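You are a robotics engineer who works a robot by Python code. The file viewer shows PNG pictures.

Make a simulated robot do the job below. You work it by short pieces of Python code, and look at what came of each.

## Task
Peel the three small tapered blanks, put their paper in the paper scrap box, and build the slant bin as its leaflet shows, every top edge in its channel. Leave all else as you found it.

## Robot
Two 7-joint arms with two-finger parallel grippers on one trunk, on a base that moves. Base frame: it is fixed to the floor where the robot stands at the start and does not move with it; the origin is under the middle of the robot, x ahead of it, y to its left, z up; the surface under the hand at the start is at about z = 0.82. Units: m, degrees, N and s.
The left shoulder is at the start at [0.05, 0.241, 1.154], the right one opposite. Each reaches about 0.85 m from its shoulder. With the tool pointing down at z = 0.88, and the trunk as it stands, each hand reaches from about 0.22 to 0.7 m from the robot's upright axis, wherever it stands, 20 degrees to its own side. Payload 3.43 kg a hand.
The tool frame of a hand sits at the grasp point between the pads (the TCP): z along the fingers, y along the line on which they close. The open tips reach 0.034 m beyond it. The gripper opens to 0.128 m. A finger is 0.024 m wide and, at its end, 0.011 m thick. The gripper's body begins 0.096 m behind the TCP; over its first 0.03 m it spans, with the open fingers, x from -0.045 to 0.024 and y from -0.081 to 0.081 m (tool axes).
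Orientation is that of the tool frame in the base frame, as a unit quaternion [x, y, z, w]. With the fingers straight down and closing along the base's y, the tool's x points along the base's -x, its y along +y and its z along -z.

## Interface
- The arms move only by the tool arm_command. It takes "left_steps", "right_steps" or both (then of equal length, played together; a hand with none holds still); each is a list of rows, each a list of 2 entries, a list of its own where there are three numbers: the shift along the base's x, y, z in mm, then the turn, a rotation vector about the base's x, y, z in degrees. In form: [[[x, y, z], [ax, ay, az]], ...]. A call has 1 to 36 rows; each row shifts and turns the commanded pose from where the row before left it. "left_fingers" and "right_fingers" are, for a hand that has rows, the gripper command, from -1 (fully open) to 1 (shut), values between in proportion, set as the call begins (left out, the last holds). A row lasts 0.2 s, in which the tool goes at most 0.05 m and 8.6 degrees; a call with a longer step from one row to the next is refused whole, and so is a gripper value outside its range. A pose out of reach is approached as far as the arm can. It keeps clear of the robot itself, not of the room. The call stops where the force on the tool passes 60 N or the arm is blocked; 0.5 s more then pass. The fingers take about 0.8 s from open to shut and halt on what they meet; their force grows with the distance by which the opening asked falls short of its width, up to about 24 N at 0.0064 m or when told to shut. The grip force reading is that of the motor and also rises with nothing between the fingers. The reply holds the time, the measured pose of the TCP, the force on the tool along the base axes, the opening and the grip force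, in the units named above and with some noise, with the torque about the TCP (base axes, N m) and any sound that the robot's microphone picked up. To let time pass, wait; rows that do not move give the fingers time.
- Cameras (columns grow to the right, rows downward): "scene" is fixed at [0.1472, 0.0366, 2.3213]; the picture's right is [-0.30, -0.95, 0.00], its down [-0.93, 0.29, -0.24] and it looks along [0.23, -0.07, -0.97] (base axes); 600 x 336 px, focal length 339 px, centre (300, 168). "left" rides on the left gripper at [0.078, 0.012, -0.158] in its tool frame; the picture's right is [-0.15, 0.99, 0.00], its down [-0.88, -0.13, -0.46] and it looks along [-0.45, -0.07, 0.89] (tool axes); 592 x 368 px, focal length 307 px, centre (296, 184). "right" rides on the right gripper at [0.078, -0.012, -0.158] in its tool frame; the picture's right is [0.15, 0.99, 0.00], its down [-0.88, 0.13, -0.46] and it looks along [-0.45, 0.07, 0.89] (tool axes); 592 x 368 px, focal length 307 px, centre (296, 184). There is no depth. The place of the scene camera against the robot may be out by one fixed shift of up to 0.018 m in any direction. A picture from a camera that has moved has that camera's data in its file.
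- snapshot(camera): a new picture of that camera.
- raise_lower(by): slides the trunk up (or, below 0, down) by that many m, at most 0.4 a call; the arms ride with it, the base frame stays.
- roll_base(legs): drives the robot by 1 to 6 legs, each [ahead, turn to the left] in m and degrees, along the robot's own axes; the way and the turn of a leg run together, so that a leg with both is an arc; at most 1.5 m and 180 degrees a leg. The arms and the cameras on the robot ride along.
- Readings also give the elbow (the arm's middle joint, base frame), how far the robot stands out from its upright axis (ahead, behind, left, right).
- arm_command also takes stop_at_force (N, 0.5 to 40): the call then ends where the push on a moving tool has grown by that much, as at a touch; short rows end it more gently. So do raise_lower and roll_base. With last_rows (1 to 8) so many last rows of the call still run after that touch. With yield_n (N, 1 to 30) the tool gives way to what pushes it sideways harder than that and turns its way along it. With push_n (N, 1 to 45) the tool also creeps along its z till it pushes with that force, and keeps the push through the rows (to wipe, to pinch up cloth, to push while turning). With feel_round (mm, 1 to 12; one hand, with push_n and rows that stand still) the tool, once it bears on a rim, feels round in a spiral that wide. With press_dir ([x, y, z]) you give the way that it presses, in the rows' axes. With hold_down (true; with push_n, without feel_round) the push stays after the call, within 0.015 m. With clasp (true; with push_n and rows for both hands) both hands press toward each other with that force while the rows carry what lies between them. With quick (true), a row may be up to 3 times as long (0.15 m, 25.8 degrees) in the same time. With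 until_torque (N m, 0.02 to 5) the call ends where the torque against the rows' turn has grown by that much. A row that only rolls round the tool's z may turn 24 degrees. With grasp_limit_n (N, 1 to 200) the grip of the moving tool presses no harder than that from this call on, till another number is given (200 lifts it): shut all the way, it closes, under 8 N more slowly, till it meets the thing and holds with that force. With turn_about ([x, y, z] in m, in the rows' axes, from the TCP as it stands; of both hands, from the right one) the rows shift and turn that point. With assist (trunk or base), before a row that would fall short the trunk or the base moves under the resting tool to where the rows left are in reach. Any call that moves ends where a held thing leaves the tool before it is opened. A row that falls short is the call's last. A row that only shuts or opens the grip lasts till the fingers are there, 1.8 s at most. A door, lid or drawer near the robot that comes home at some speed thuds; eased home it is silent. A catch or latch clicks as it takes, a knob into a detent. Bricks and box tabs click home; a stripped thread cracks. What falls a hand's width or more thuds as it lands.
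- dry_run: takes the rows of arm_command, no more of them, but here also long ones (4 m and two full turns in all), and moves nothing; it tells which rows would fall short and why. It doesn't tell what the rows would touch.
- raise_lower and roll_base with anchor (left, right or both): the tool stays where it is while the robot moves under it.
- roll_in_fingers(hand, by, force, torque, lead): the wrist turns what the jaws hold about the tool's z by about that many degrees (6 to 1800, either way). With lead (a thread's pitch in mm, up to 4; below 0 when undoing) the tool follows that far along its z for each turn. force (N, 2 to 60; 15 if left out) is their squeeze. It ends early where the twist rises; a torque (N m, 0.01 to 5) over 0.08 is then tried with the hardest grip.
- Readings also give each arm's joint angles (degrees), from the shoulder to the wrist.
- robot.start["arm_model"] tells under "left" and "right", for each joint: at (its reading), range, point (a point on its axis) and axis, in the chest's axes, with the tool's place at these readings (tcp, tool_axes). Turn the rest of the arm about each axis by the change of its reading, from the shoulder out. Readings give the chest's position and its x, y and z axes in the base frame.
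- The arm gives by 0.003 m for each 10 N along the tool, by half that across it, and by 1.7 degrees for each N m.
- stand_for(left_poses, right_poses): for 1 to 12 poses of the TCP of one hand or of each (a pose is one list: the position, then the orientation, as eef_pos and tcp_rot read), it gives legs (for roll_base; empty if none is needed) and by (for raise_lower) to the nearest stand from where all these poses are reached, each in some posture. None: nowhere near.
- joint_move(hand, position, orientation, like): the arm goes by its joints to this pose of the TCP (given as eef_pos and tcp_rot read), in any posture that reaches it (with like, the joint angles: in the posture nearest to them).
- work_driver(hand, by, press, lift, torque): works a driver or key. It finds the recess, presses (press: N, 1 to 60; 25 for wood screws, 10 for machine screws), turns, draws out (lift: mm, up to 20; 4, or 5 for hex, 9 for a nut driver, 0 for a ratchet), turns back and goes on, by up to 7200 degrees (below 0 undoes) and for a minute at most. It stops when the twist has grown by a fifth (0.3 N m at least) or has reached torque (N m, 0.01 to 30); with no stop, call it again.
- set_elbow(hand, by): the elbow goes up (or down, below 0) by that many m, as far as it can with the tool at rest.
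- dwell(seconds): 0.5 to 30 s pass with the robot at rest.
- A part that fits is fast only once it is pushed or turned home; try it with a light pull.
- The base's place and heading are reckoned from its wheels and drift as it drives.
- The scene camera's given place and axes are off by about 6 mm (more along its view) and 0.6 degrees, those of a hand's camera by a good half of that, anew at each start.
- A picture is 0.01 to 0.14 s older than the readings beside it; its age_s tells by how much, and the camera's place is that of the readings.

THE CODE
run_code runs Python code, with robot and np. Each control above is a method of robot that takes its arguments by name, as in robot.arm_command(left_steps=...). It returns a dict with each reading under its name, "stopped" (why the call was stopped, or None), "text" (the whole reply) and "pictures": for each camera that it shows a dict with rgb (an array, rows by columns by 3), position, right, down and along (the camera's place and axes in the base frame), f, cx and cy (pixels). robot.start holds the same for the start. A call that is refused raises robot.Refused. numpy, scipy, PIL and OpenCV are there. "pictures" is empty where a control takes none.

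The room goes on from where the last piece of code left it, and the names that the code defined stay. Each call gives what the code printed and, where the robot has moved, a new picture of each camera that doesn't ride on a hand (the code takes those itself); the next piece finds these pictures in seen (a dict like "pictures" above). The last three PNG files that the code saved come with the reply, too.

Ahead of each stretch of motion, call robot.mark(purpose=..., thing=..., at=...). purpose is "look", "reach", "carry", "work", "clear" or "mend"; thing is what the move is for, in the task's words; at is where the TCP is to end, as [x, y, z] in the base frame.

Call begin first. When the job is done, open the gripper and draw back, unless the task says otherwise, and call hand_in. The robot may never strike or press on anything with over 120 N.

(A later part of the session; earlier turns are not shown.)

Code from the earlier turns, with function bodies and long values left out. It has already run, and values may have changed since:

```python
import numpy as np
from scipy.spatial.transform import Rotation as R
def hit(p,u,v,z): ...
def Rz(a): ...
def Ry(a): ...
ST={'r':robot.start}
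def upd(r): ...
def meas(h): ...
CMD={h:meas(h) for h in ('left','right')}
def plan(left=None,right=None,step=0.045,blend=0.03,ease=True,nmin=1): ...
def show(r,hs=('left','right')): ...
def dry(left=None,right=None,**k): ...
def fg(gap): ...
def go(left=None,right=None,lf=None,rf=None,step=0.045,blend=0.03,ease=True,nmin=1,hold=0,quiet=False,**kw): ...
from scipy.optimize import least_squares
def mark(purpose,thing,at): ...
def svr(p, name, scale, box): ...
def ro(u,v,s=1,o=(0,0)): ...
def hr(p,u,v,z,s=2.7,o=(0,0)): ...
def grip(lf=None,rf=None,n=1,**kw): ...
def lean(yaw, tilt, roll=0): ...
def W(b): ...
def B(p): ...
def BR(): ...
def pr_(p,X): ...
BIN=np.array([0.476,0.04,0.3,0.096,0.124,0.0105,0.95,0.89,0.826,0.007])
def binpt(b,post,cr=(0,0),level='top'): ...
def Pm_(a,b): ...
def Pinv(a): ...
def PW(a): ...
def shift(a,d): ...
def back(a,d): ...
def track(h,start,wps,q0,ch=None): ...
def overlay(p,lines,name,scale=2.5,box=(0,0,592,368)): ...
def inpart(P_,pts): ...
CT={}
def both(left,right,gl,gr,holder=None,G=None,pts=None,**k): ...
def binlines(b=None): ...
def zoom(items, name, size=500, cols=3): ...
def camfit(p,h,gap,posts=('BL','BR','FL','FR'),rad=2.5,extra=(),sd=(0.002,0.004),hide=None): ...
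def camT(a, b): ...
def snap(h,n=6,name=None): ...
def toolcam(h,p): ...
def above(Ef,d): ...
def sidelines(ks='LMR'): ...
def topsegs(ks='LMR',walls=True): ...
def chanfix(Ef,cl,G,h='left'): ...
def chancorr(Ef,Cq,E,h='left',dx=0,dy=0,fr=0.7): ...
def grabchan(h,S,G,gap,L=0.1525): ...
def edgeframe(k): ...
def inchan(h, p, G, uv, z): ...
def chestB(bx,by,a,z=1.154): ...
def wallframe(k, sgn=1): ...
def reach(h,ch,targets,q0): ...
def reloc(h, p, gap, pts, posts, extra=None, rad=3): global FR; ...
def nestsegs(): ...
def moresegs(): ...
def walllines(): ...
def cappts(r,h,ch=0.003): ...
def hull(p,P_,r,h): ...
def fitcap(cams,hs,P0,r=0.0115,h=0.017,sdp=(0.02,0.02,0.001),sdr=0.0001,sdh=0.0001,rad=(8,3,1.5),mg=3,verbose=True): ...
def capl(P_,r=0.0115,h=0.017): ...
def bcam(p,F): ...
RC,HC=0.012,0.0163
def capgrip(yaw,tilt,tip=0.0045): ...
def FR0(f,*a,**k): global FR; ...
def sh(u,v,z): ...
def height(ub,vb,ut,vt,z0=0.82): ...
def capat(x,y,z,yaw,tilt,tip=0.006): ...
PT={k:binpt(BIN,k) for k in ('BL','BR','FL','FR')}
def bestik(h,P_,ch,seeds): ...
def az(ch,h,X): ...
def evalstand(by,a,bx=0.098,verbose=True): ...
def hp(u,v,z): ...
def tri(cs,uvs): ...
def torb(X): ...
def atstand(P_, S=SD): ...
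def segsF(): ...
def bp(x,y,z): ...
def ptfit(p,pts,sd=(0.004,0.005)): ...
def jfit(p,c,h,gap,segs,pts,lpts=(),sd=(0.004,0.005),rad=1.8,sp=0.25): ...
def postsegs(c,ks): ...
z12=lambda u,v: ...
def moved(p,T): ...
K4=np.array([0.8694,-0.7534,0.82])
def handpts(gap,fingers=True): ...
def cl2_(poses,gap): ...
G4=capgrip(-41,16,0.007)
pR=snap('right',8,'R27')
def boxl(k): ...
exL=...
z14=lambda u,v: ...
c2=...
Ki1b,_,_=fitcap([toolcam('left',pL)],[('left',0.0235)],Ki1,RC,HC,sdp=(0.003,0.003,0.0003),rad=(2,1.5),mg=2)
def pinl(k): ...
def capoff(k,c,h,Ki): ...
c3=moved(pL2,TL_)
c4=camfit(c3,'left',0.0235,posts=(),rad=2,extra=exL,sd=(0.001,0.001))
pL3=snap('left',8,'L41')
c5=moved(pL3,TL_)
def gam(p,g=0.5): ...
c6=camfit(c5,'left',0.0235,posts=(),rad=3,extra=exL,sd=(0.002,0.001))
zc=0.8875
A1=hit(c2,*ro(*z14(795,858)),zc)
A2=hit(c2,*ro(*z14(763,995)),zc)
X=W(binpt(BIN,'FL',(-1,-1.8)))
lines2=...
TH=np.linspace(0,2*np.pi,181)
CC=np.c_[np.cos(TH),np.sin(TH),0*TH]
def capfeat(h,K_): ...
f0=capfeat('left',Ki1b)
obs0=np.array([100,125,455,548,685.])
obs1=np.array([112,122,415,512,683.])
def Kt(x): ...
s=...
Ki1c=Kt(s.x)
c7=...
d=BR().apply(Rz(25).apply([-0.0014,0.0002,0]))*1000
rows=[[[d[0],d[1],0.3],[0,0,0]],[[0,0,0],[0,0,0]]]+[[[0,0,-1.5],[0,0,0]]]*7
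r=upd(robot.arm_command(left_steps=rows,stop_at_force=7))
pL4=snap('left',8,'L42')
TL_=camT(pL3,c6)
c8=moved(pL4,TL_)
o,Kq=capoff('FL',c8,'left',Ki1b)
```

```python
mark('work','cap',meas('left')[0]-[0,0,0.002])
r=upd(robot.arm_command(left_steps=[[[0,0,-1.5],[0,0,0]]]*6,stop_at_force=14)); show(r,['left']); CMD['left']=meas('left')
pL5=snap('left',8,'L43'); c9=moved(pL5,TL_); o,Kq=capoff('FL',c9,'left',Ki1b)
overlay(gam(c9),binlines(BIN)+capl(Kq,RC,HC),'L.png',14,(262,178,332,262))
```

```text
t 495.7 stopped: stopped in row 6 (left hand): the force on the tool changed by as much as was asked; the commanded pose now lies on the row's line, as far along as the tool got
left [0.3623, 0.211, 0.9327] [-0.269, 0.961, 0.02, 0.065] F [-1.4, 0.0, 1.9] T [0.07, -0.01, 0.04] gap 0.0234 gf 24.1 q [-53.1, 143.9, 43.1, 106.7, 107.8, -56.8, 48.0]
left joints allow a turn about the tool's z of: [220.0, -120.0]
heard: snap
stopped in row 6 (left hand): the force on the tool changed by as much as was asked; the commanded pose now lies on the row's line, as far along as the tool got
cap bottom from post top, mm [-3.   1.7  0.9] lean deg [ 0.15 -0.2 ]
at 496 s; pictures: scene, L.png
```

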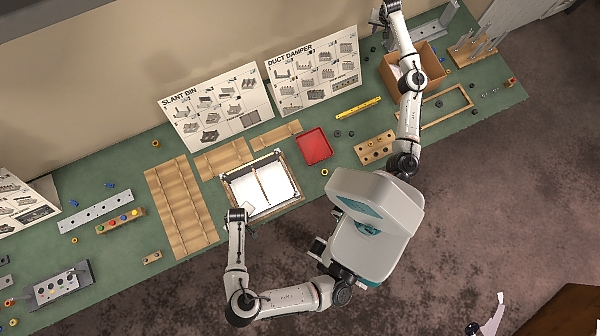

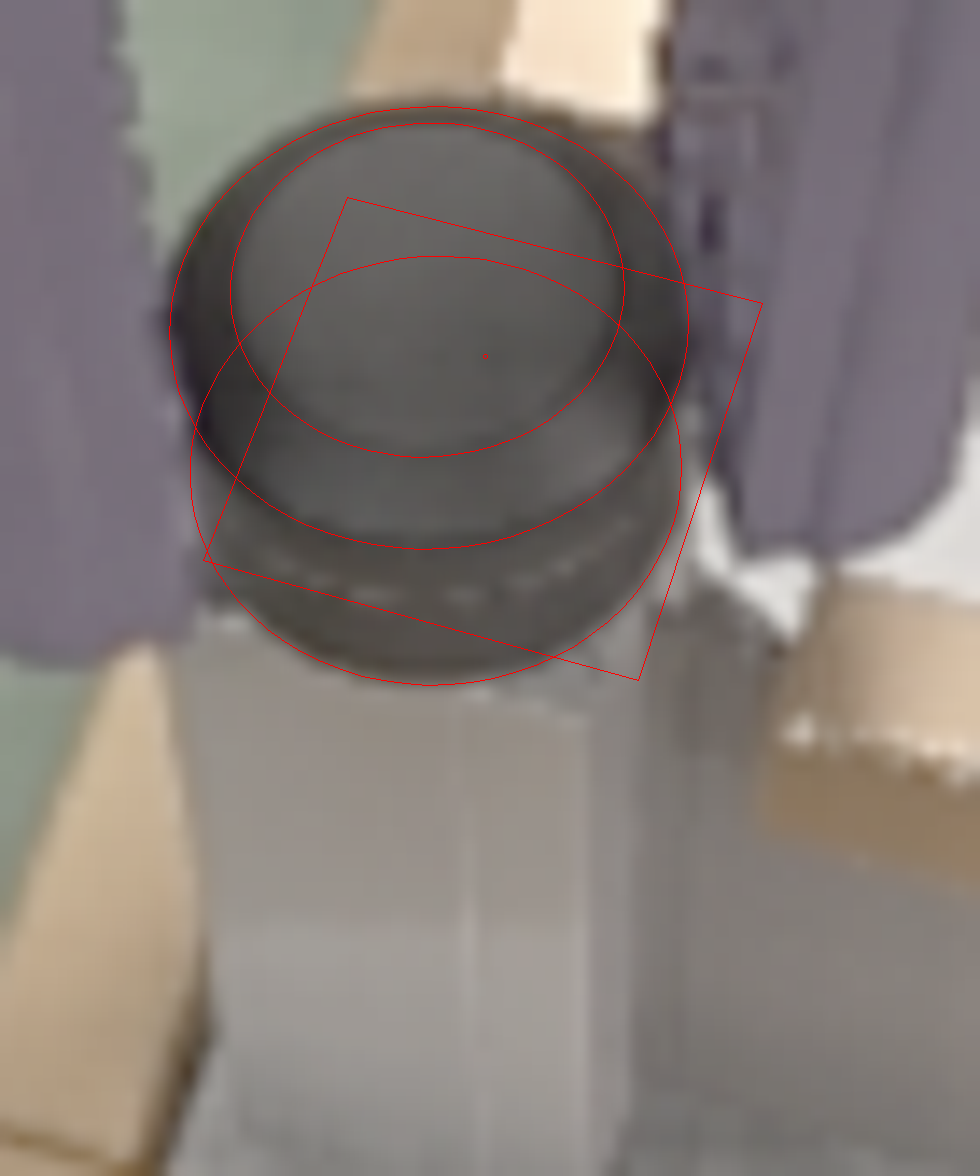

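```python
c10=camfit(moved(pL5,camT(pL4,c8)),'left',0.0235,posts=(),rad=6,extra=exL,sd=(0.003,0.002)); capoff('FL',c10,'left',Ki1b)
c11=jfit(pL5,c10,'left',0.0235,exL,[(A1,*z14(822,572)),(A2,*z14(780,735)),(W(binpt(BIN,'FL',(-1,-1))),*z14(590,724))],sp=0.3); capoff('FL',c11,'left',Ki1b)
ps_=[robot.snapshot(camera='left') for i in range(6)]
print(np.array([p['pictures']['left']['position'] for p in ps_]).std(0)*1000, np.array([p['left_eef_pos'] for p in ps_]).std(0)*1000, np.degrees(np.array([p['pictures']['left']['along'] for p in ps_]).std(0)))
for z in (0.935,0.945,0.955): print(z,hr(pR,990,918,z,2.5),hr(pR,1463,588,z,2.5))
K4w,_,_=fitcap([pR],[('right',0.0426)],PW((K4,R.identity())),RC,HC,sdp=(0.01,0.01,0.001)); print(B(K4w[0]))
print('post base',hr(pR,925,745,0.835,2.5),hr(pR,927,762,0.835,2.5),'top',[hr(pR,1042,518,z,2.5).round(3) for z in (0.965,0.97,0.975)],'pin',hr(pR,1015,448,0.97,2.5),hr(pR,1027,405,0.985,2.5))
print('flap',hr(pR,370,802,0.82,2.5),'leaflet edge',[hr(pR,155,918,z,2.5).round(3) for z in (1.0,1.03,1.06)],[hr(pR,0,695,z,2.5).round(3) for z in (1.03,1.06,1.09)])
```

```text
cam shift mm [ 1.2 -1.2  1.1] rot [-0.02 -0.02  0.02] n 31 mad px 0.04
cap bottom from post top, mm [-1.9  0.3  2. ] lean deg [ 0.13 -0.21]
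shift [-1.5 -0.  -0.8] [-0.08  0.12 -0.61] [0.0, -0.1, 0.1, -0.0] [[0.4, -0.2], [-0.0, 0.5], [-0.3, -0.4]] []
cap bottom from post top, mm [ 0.8  0.6 -0.6] lean deg [0.02 0.03]
Traceback (most recent call last):
  File "code243", line 4, in <module>
    print(np.array([p['pictures']['left']['position'] for p in ps_]).std(0)*1000, np.array([p['left_eef_pos'] for p in ps_]).std(0)*1000, np.degrees(np.array([p['pictures']['left']['along'] for p in ps_]).std(0)))
                                                                                            ~^^^^^^^^^^^^^^^^
KeyError: 'left_eef_pos'
at 496 s; pictures: none, as the robot has not moved
```

```python
print(np.array([p['pictures']['left']['position'] for p in ps_]).std(0)*1000, np.degrees(np.array([p['pictures']['left']['along'] for p in ps_]).std(0)))
for z in (0.935,0.945,0.955): print(z,hr(pR,990,918,z,2.5),hr(pR,1463,588,z,2.5))
K4w,_,_=fitcap([pR],[('right',0.0426)],PW((K4,R.identity())),RC,HC,sdp=(0.01,0.01,0.001)); print(B(K4w[0]))
print('post base',hr(pR,925,745,0.835,2.5),hr(pR,927,762,0.835,2.5),'top',[hr(pR,1042,518,z,2.5).round(3) for z in (0.965,0.97,0.975)],'pin',hr(pR,1015,448,0.97,2.5),hr(pR,1027,405,0.985,2.5))
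print('flap',hr(pR,370,802,0.82,2.5),'leaflet edge',[hr(pR,155,918,z,2.5).round(3) for z in (1.0,1.03,1.06)],[hr(pR,0,695,z,2.5).round(3) for z in (1.03,1.06,1.09)])
```

```text
[0. 0. 0.] [0. 0. 0.]
0.935 [ 0.7595 -0.752   0.935 ] [ 0.7445 -0.9543  0.935 ]
0.945 [ 0.7593 -0.748   0.945 ] [ 0.7451 -0.9403  0.945 ]
0.955 [ 0.7591 -0.7439  0.955 ] [ 0.7456 -0.9262  0.955 ]
d [-0.5 -0.4  0.4] r 0.0123 h 0.0163 n [48] mad 0.1
[ 0.8689 -0.7538  0.8204]
post base [ 0.8198 -0.8149  0.835 ] [ 0.8142 -0.8108  0.835 ] top [array([ 0.825, -0.829,  0.965]), array([ 0.823, -0.824,  0.97 ]), array([ 0.821, -0.82 ,  0.975])] pin [ 0.8473 -0.8388  0.97  ] [ 0.8501 -0.8406  0.985 ]
flap [ 0.9217 -0.619   0.82  ] leaflet edge [array([ 0.827, -0.617,  1.   ]), array([ 0.811, -0.629,  1.03 ]), array([ 0.796, -0.641,  1.06 ])] [array([ 0.854, -0.613,  1.03 ]), array([ 0.827, -0.63 ,  1.06 ]), array([ 0.799, -0.646,  1.09 ])]
at 496 s; pictures: none, as the robot has not moved
```

```python
g4=Pm_(K4w,G4); g4=(K4w[0]*[1,1,0]+[0,0,0.82]+BR().apply(G4[0]),BR()*G4[1])
Lrest=PW((np.array([0.25,0.26,1.04]),lean(5,15)))
wl=[shift(CMD['left'],[0,0,0.045]),Lrest]; wr=[shift(back(g4,0.02),[0,0,0.03])]
both(wl,wr,0.042,0.042); dry(left=wl,right=wr+[g4])
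mark('clear','cap',Lrest[0])
r=grip(lf=fg(0.042),n=1)
mark('reach','cap',g4[0])
r=go(left=wl,right=wr)
pR=snap('right',8,'R28'); pL=snap('left',6,'L44')
K4b,_,_=fitcap([pR],[('right',0.0426)],K4w,RC,HC,sdp=(0.01,0.01,0.0005)); print(B(K4b[0]))
overlay(pR,capl(K4b,RC,HC)+boxl('box')+boxl('dpost'),'R.png',2.5); svr(pL,'L.png',2.5,(0,0,592,368))
```

```text
6 hands [0.795, 0.815, 0.851, 0.89, 0.931, 0.949]
left {'postFL': 0.018, 'frontwall': 0.025, 'sideL': 0.005} right {'wall': 0.036, 'lf9': 0.036, 'lf10': 0.032, 'lf11': 0.031, 'lf12': 0.035}
6 every row is in reach
t 496.5 stopped: None
left [0.3653, 0.2097, 0.9324] [-0.269, 0.961, 0.02, 0.065] F [0.1, 0.5, 0.9] T [-0.01, 0.01, -0.03] gap 0.0414 gf 0.0 q [-53.2, 144.1, 43.1, 106.6, 107.7, -56.7, 48.1]
left joints allow a turn about the tool's z of: [220.0, -120.0]
t 498.2 stopped: None
left [0.2207, 0.2944, 1.0395] [-0.097, 0.986, 0.009, 0.132] F [-0.6, -0.2, 0.4] T [0.0, 0.01, 0.03] gap 0.0414 gf 0.1 q [-25.3, 105.4, 38.4, 113.7, 106.7, -80.1, 5.4]
right [0.9367, -0.6346, 0.9075] [0.294, 0.945, -0.039, 0.138] F [-0.6, 1.0, -0.7] T [-0.01, 0.01, 0.0] gap 0.0426 gf 0.0 q [86.1, 70.9, -89.7, 27.9, -95.9, 73.0, -148.3]
left joints allow a turn about the tool's z of: [180.0, -190.0]
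right joints allow a turn about the tool's z of: [320.0, -20.0]
d [1.1 0.  0.2] r 0.0124 h 0.0163 n [48] mad 0.1
[ 0.87   -0.7539  0.8206]
at 498 s; pictures: scene, R.png, L.png
```

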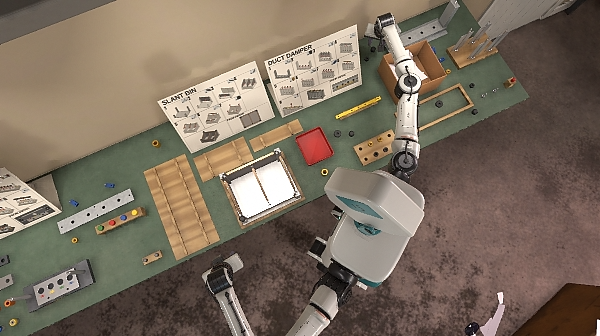

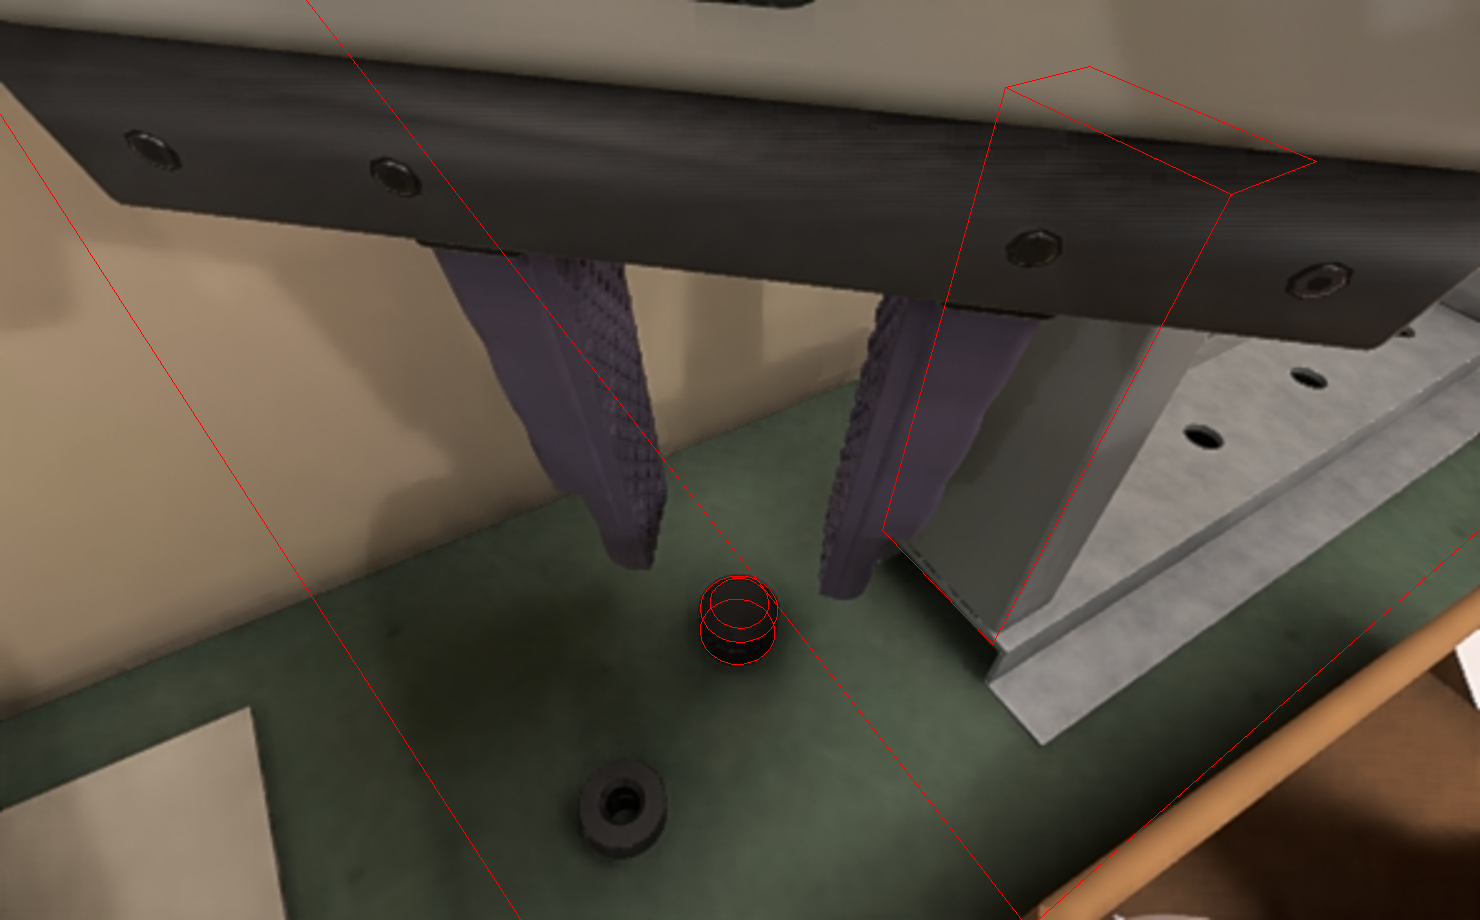

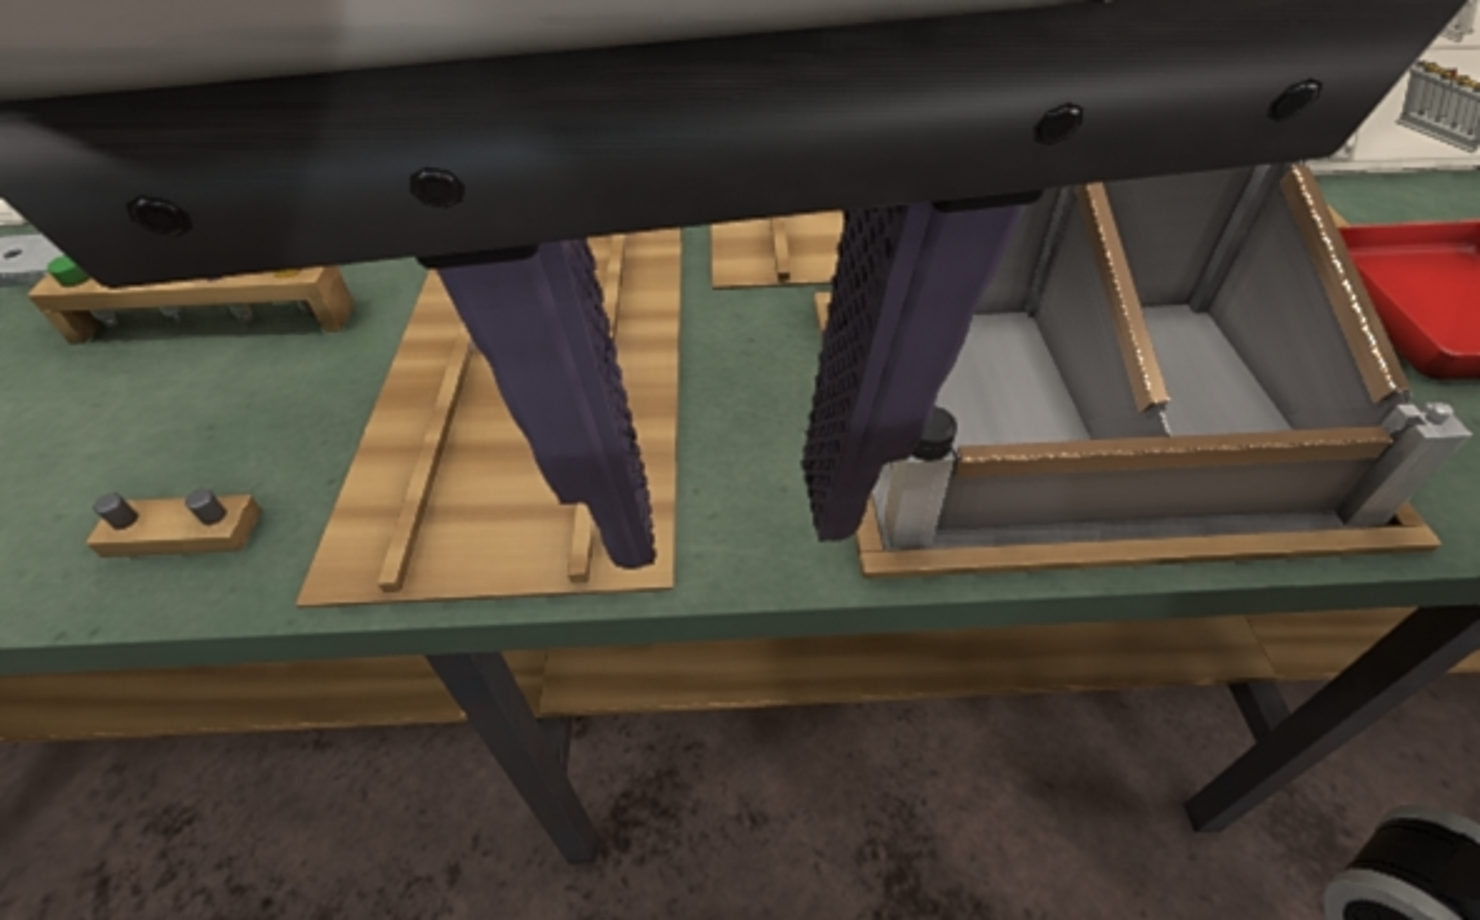

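```python
def grabcap(h,Kw_,G,gap=0.0426,via=()):
    g=(Kw_[0]*[1,1,0]+[0,0,0.8203]+BR().apply(G[0]),BR()*G[1])
    print('cmd-meas',((CMD[h][0]-meas(h)[0])*1000).round(1))
    r=go(**{h:list(via)+[g]},step=0.02,stop_at_force=3.5)
    p1=snap(h,6)
    Ki,_,_=fitcap([toolcam(h,p1)],[(h,gap)],Pinv(G),RC,HC,sdp=(0.01,0.01,0.0005))
    d=Pm_(G,Ki)[0]; print('offset',d*1000)
    if r['stopped'] or np.linalg.norm(d[:2])>0.004:
        overlay(toolcam(h,p1),capl(Ki,RC,HC),'R.png',2.5); return None
    r=grip(**{h[0]+'f':1},n=1); p2=snap(h,8)
    Ki,_,_=fitcap([toolcam(h,p2)],[(h,r[h+'_finger_gap'])],Ki,RC,HC,sdp=(0.01,0.01,0.0003),mg=2)
    print('offset',Pm_(G,Ki)[0]*1000); overlay(gam(toolcam(h,p2),0.7),capl(Ki,RC,HC),'R.png',8,(235,165,355,265)); return Ki
Ki4=grabcap('right',K4b,G4)
```

```text
cmd-meas [ 0.5 -1.1  1.4]
t 501.0 stopped: None
right [0.9421, -0.6371, 0.8578] [0.294, 0.945, -0.039, 0.138] F [0.4, 0.0, -0.7] T [-0.01, -0.01, -0.04] gap 0.0426 gf 0.0 q [77.5, 59.6, -87.7, 6.0, -87.6, 67.3, -159.5]
right joints allow a turn about the tool's z of: [0.0, 0.0]
d [-2.  -0.6 -0.2] r 0.0126 h 0.0163 n [44] mad 0.11
offset [ 1.034  -1.6728  0.7676]
t 502.2 stopped: None
right [0.9421, -0.6371, 0.8578] [0.294, 0.945, -0.039, 0.138] F [-0.9, -0.6, -0.1] T [0.03, 0.02, 0.01] gap 0.0235 gf 24.0 q [77.5, 59.6, -87.7, 6.0, -87.6, 67.3, -159.5]
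right joints allow a turn about the tool's z of: [0.0, 0.0]
d [-0.1  0.5 -0.1] r 0.0126 h 0.0163 n [23] mad 0.01
offset [ 1.3682 -1.3374  0.8608]
at 502 s; pictures: scene, R.png
```

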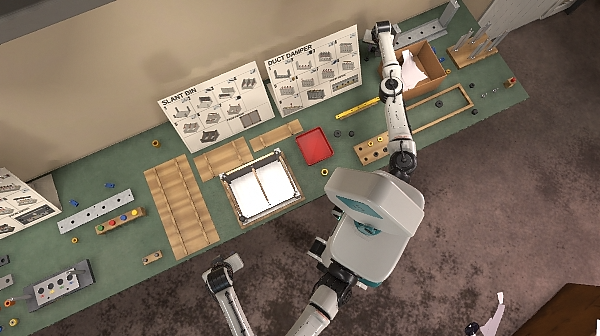

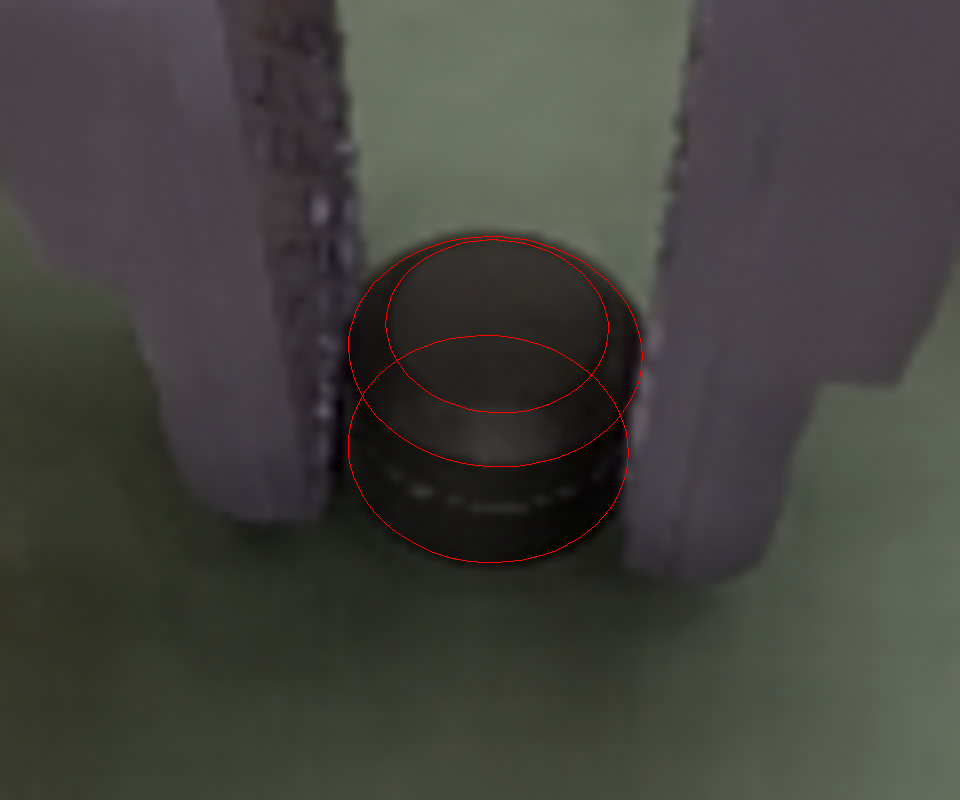

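```python
def hover(k,Ki,yaw,h=0.04):
    # hand pose that puts the held cap upright, h over post k, the hand facing yaw
    G=Pinv(Ki); f=-G[1].apply([1,0,0]); y0=np.degrees(np.arctan2(f[1],f[0]))
    return PW(Pm_((PT[k]+[0,0,h],Rz(yaw-y0)),G))
g=CMD['right']
for yaw in (0,20):
    hv=hover('BR',Ki4,yaw)
    wr=[shift(back(g,0.02),[0,0,0.03]),shift(back(g,0.05),[0,0,0.10]),(W([0.74,-0.62,1.05]),BR()*lean(-32,16)),(W([0.60,-0.27,1.05]),hv[1]),shift(hv,[0,0,0.008]),hv]
    print(B(hv[0]),cl2_([p for p in plan(None,wr)[0]['right']],0.024)); dry(right=wr+[shift(hv,[0,0,-0.045])]); track('right',g,wr,ST['r']['right_joint angles'])
```

```text
[ 0.5578 -0.0882  1.0333] {'postBR': 0.036, 'bench': 0.025, 'wall': 0.032, 'box': 0.021, 'dpost': 0.018, 'leaf': 0.029}
22 every row is in reach
right err 0.0002 margin 8 [ 101.   83.  -78.  113.  -96.  107. -105.] end [ 115.   22. -102.   95.  -83.   89.  -77.] elbow [ 0.54 -0.38  1.27]
[ 0.5585 -0.0921  1.0333] {'postBR': 0.036, 'bench': 0.026, 'wall': 0.032, 'box': 0.022, 'dpost': 0.019, 'leaf': 0.029}
22 every row is in reach
right err 0.0002 margin 10 [ 101.   91.  -78.  102. -100.  105. -119.] end [112.  27. -98. 100. -86.  87. -96.] elbow [ 0.55 -0.41  1.26]
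at 502 s; pictures: scene
```

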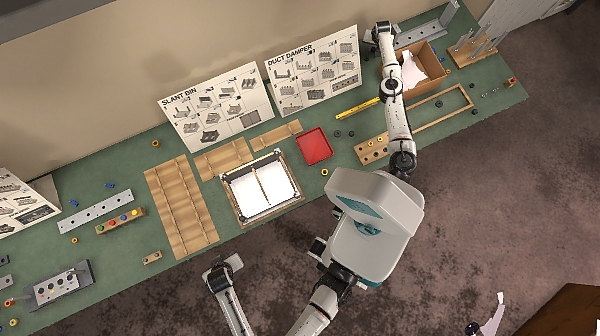

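```python
hv=hover('BR',Ki4,0)
wr=[shift(back(g,0.02),[0,0,0.03]),shift(back(g,0.05),[0,0,0.10]),(W([0.74,-0.62,1.05]),BR()*lean(-32,16)),(W([0.60,-0.27,1.05]),hv[1]),shift(hv,[0,0,0.008]),hv]
mark('carry','cap',hv[0])
r=go(right=wr,step=0.038,hold=1)
pR=snap('right',8,'R29')
overlay(pR,binlines(BIN)+walllines()+sidelines(),'R.png',2.5); svr(gam(pR,0.7),'L.png',14,(262,188,332,272))
```

```text
t 507.6 stopped: None
right [0.5658, -0.0156, 1.0324] [-0.053, 0.988, 0.013, 0.143] F [-0.3, -0.4, 0.0] T [0.03, -0.04, 0.0] gap 0.0235 gf 24.2 q [105.4, 22.9, -90.9, 95.9, -91.4, 97.3, -75.7]
right joints allow a turn about the tool's z of: [240.0, -90.0]
at 508 s; pictures: scene, R.png, L.png
```

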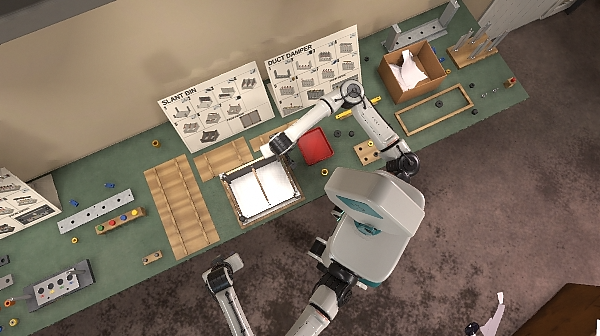

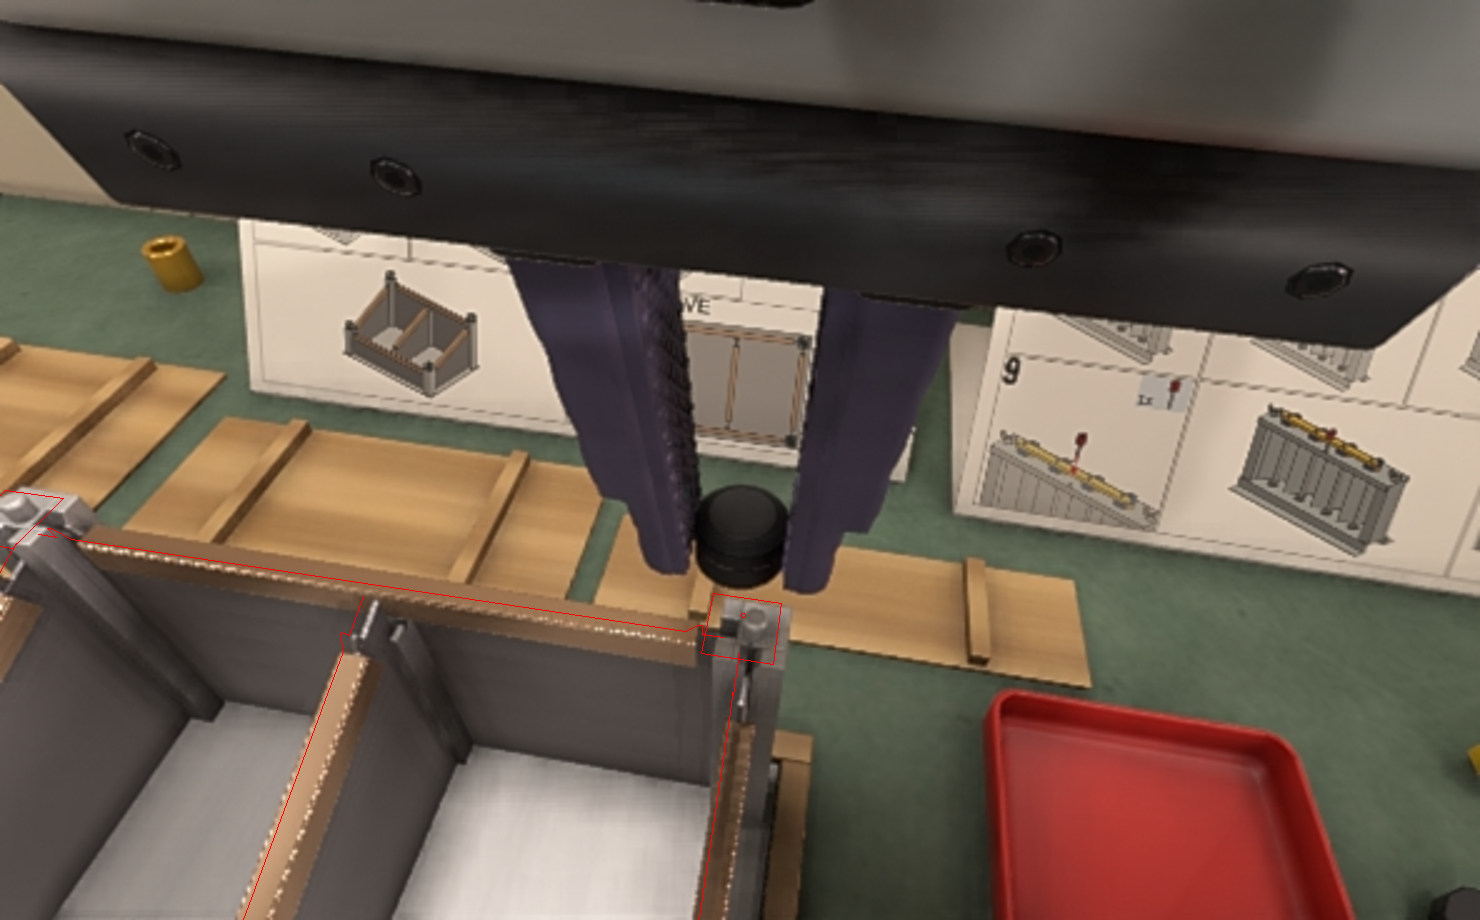

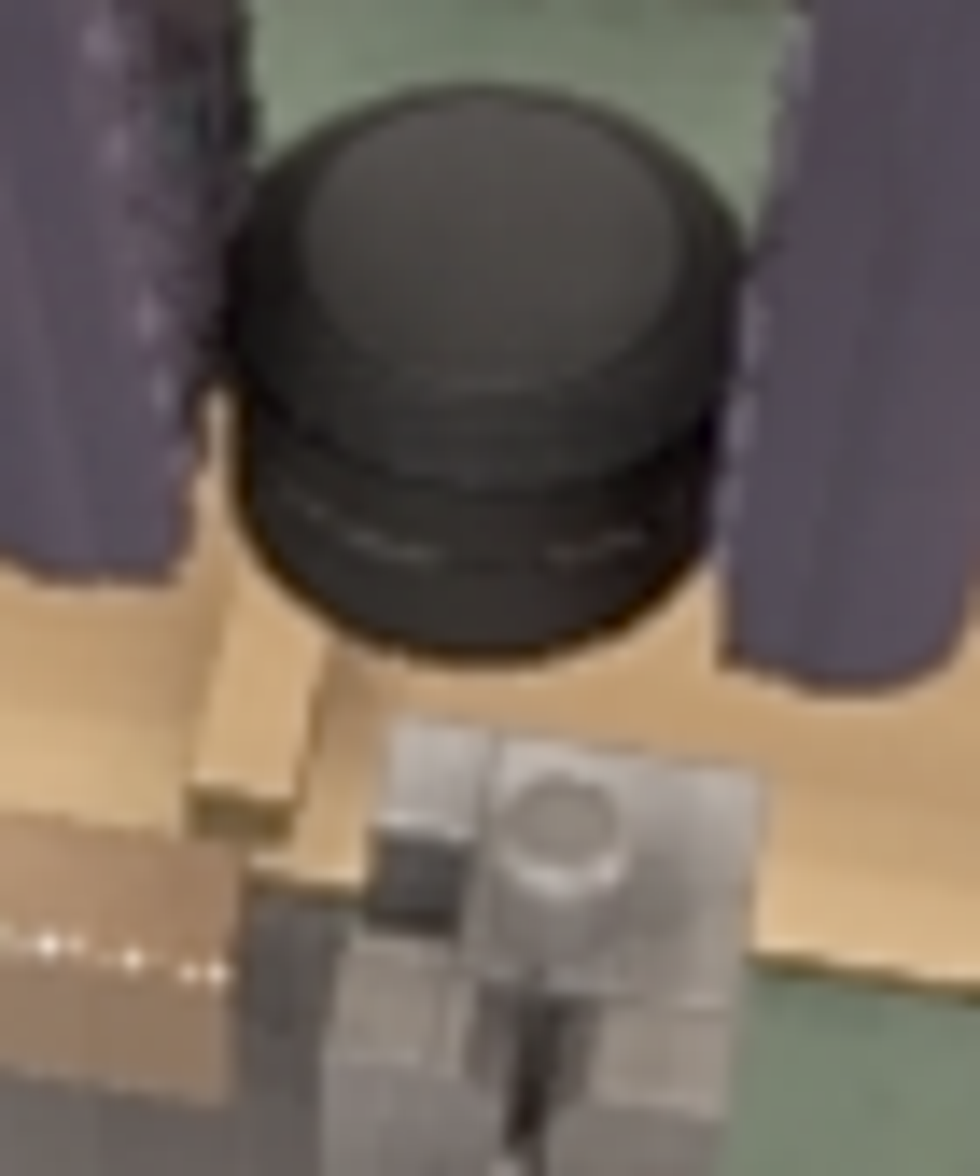

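```python
y14=lambda u,v:(262+u/14,188+v/14)
cor=lambda k,a,b:W(binpt(BIN,k,(a,b)))
exB=[(bp(0.0941,0.055,0.825),bp(0.0941,0.11,0.825),6,(0.05,0.95)),(bp(0.0941,-0.11,0.825),bp(0.0941,-0.012,0.825),10,(0.05,0.95)),
     (bp(0.0,-0.0007,0.825),bp(0.08,-0.0007,0.825),10,(0.05,0.95)),(bp(0.0,0.124,0.825),bp(0.08,0.124,0.825),10,(0.05,0.95))]
ptsB=[(cor('BR',1,1),*y14(392,718)),(cor('BR',1,-1),*y14(768,775)),(cor('BR',-1,1),*y14(328,1048)),(cor('BR',-1,-1),*y14(722,1118))]
c0=ptfit(pR,ptsB+[(W(binpt(BIN,'BL',(-1,-1),'bot')),211/2.5,722/2.5)])
c1=jfit(pR,c0,'right',0.0235,exB,ptsB,rad=3,sp=0.4)
c2=jfit(pR,c1,'right',0.0235,exB+postsegs(c1,['BL']),ptsB,sp=0.4)
Ki4b,_,_=fitcap([toolcam('right',pR)],[('right',0.0235)],Ki4,RC,HC,sdp=(0.003,0.003,0.0003),rad=(2,1.5),mg=2)
for c in (pR,c0,c1,c2): o,Kq=capoff('BR',c,'right',Ki4b)
overlay(c2,binlines(BIN)+walllines()+sidelines()+[np.array([a,b]) for a,b,_,_ in exB],'R.png',2.5); overlay(gam(c2,0.7),binlines(BIN)+pinl('BR')+capl(Kq,RC,HC),'L.png',14,(262,188,332,272))
print((CMD['right'][0]-meas('right')[0])*1000)
```

```text
pt shift [-0.3  3.5  2.5] [ 0.12  0.12 -0.4 ] [ 0.   0.2 -0.   0.2  0.3 -0.2 -0.2  0.2 -0.1 -0.4]
shift [-1.   2.9  2.6] [-0.06  0.27 -0.54] [0.3, -0.3, 0.2, -0.1] [[-0.1, 0.1], [-0.1, 0.0], [0.3, -0.2], [-0.2, 0.1]] []
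shift [0.4 2.3 1.1] [ 0.01  0.47 -0.48] [0.2, -0.2, 0.3, 0.1, -0.1, 0.2, 0.3, 0.1] [[-0.1, 0.3], [-0.3, 0.2], [0.4, -0.3], [-0.3, 0.0]] []
d [-0.   0.  -0.1] r 0.0125 h 0.0163 n [24] mad 0.09
cap bottom from post top, mm [-0.3  2.  39.1] lean deg [-0.38 -0.58]
cap bottom from post top, mm [-0.6  5.7 41.4] lean deg [-0.27 -0.38]
cap bottom from post top, mm [-1.   5.8 41.8] lean deg [-0.43 -0.42]
cap bottom from post top, mm [ 0.1  5.7 40.2] lean deg [-0.34 -0.59]
[ 0.5119 -1.7688  0.8633]
at 508 s; pictures: R.png, L.png
```

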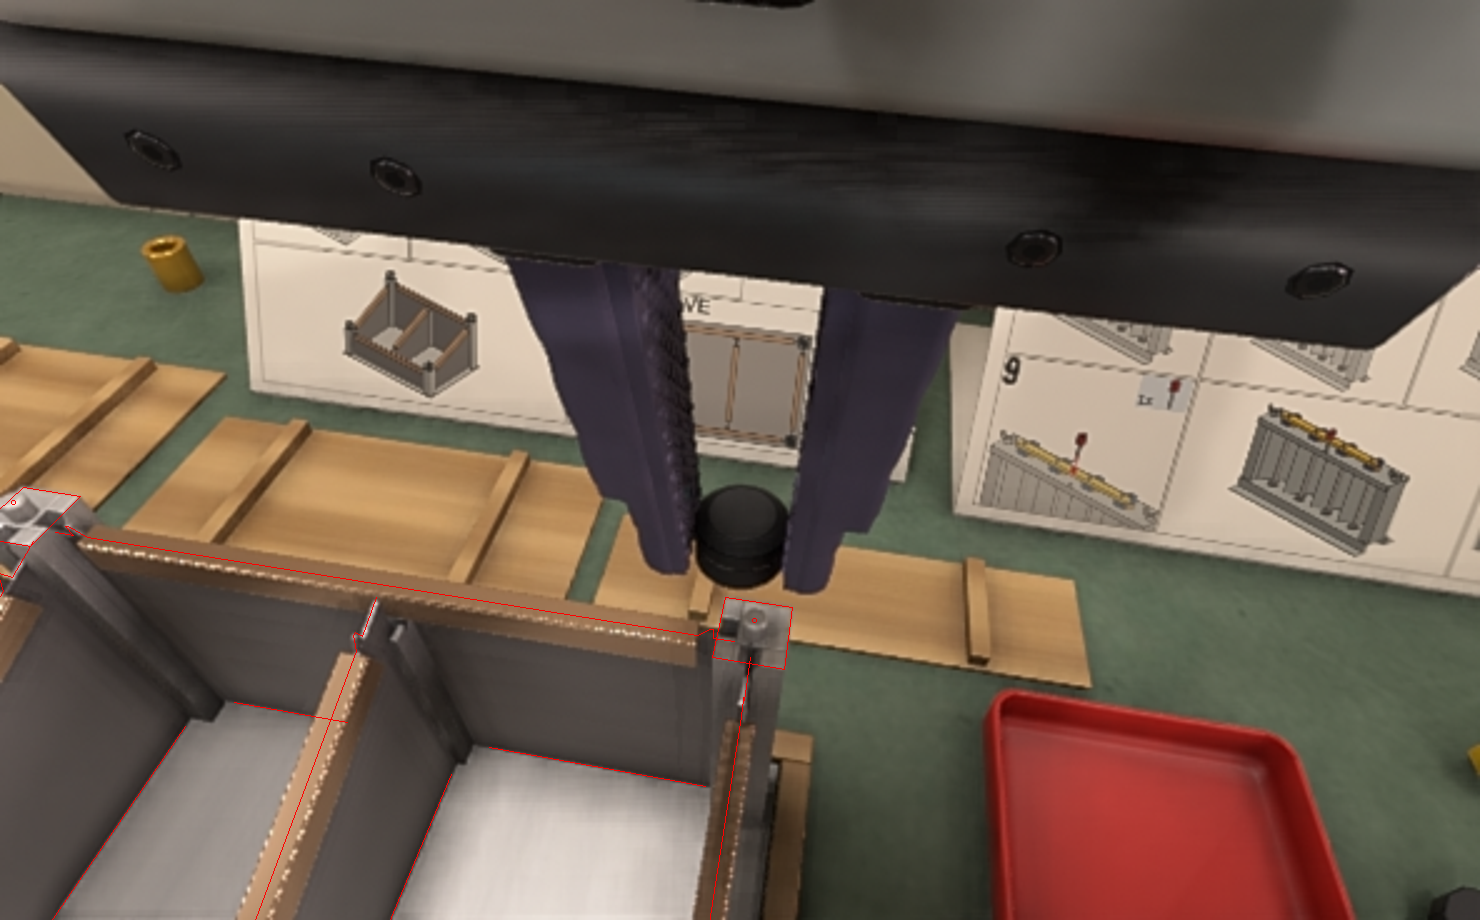

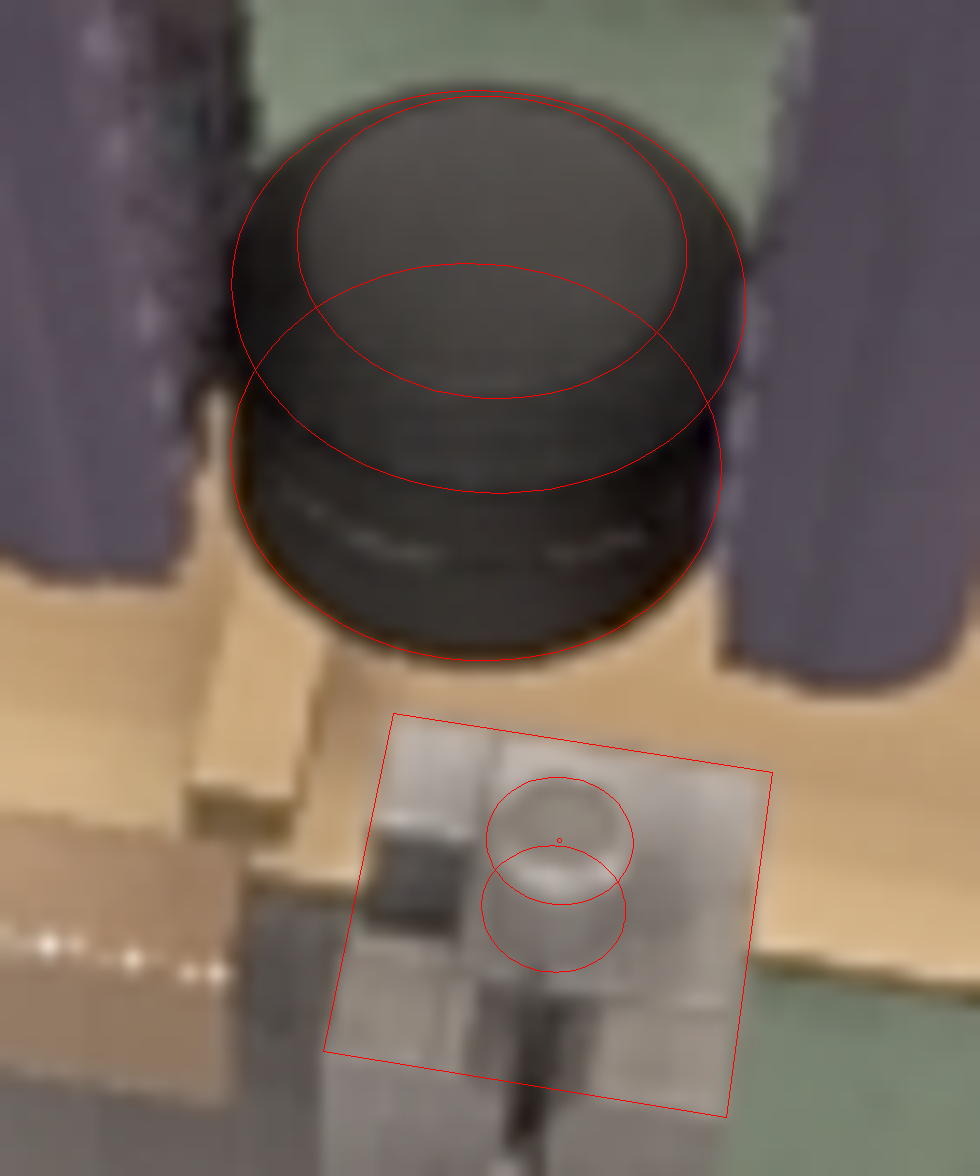

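```python
TR_=camT(pR,c2)
tgt=shift(CMD['right'],BR().apply([0.0002,-0.0057,0.013-0.0406]))
mark('work','cap',tgt[0]-[0,0,0.013])
r=go(right=[tgt],step=0.012)
pR2=snap('right',8,'R30'); c3=moved(pR2,TR_); capoff('BR',c3,'right',Ki4b)
c4=jfit(pR2,c3,'right',0.0235,exB+postsegs(c3,['BL']),[(cor('BR',-1,-1),*pr_(c3,cor('BR',-1,-1)))],rad=3,sp=5); o,Kq=capoff('BR',c4,'right',Ki4b)
overlay(gam(c4,0.7),binlines(BIN),'L.png',14,(262,188,332,272)); svr(gam(pR2,0.7),'R.png',14,(262,188,332,272))
print((CMD['right'][0]-meas('right')[0])*1000)
```

```text
t 509.4 stopped: None
right [0.5664, -0.02, 1.005] [-0.054, 0.988, 0.014, 0.142] F [0.5, 0.2, -0.1] T [-0.03, 0.0, -0.02] gap 0.0235 gf 24.0 q [102.8, 24.2, -92.5, 98.7, -93.9, 95.0, -74.2]
right joints allow a turn about the tool's z of: [250.0, -90.0]
cap bottom from post top, mm [ 0.2  1.3 12.4] lean deg [-0.27 -0.7 ]
shift [-0.8  2.1  0.9] [-0.14  0.22 -0.5 ] [0.0, -0.1, -0.0, -0.0, -0.1] [[1.3, 1.0]] []
cap bottom from post top, mm [-0.5  0.4 12.6] lean deg [-0.46 -0.53]
[ 0.7446 -3.0112  0.6633]
at 509 s; pictures: scene, L.png, R.png
```

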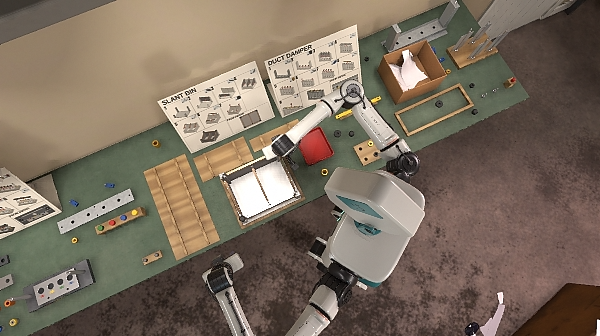

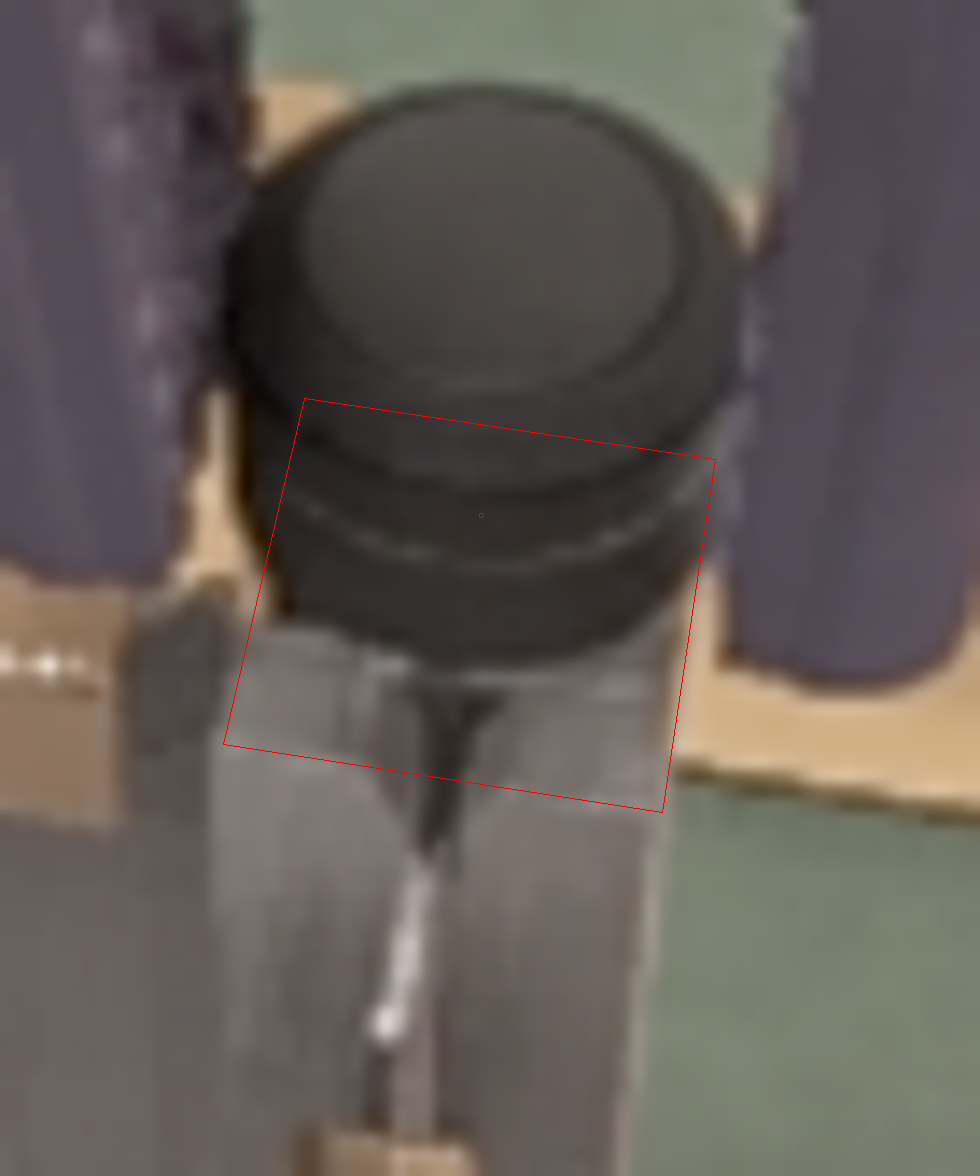

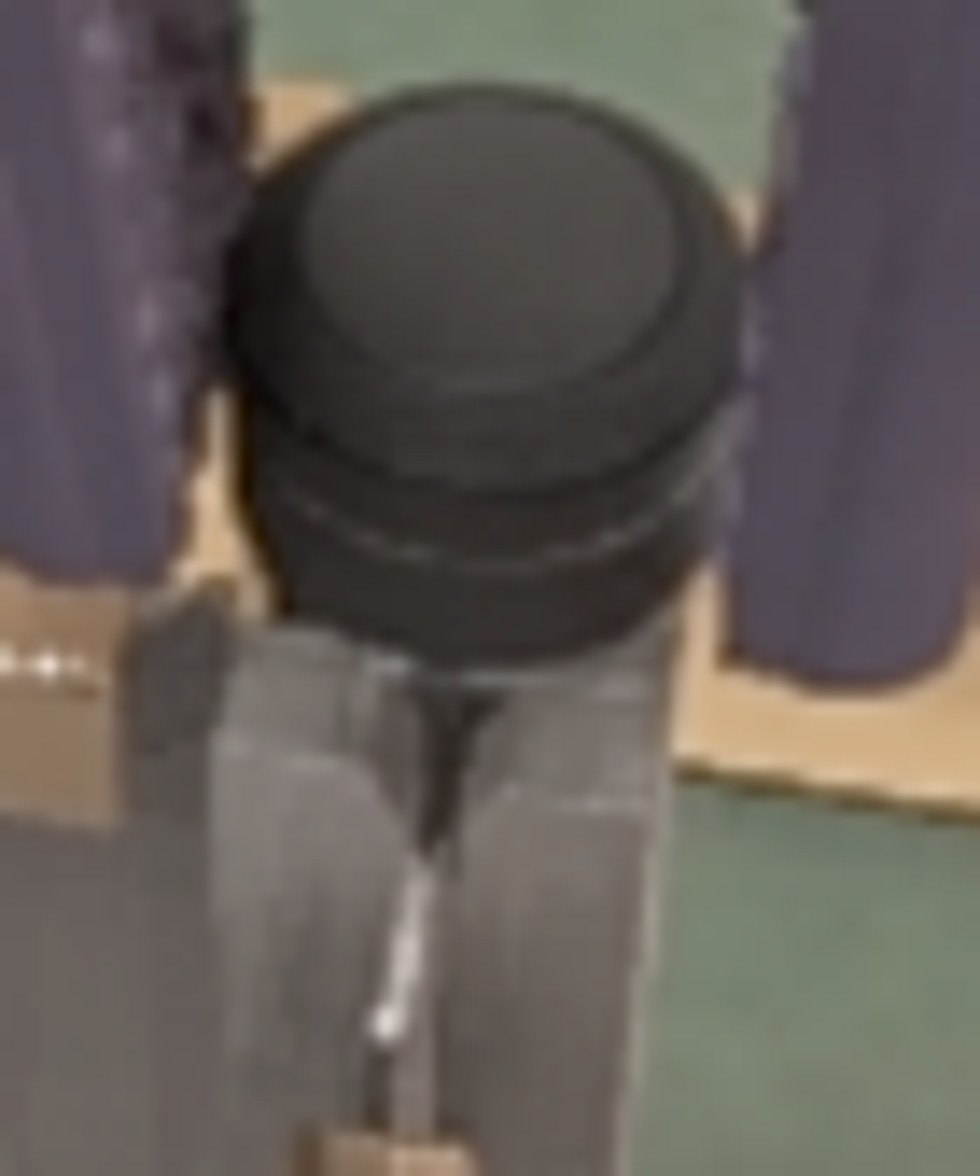

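```python
def presscap(h,d=(0,0),n=9,F=14):
    dd=BR().apply([d[0],d[1],0])
    rows=[[[dd[0],dd[1],-2.2],[0,0,0]]]+[[[0,0,-2.2],[0,0,0]]]*(n-1)
    r=upd(robot.arm_command(**{h+'_steps':rows},stop_at_force=F)); show(r,[h]); CMD[h]=meas(h); return r
TR_=camT(pR2,c4)
r=presscap('right',(0.3,0))
pR3=snap('right',8,'R31'); c5=moved(pR3,TR_); o,Kq=capoff('BR',c5,'right',Ki4b)
overlay(gam(c5,0.7),binlines(BIN)+capl(Kq,RC,HC),'L.png',14,(262,188,332,272))
```

```text
t 511.4 stopped: None
right [0.5668, -0.0219, 0.9912] [-0.054, 0.988, 0.013, 0.145] F [1.0, 0.9, 11.0] T [-0.09, -0.15, 0.01] gap 0.0235 gf 23.8 q [102.8, 24.2, -94.6, 99.0, -94.5, 93.2, -73.6]
right joints allow a turn about the tool's z of: [250.0, -100.0]
heard: snap
cap bottom from post top, mm [ 0.7  0.6 -0.5] lean deg [-0.9  -0.39]
at 511 s; pictures: scene, L.png
```

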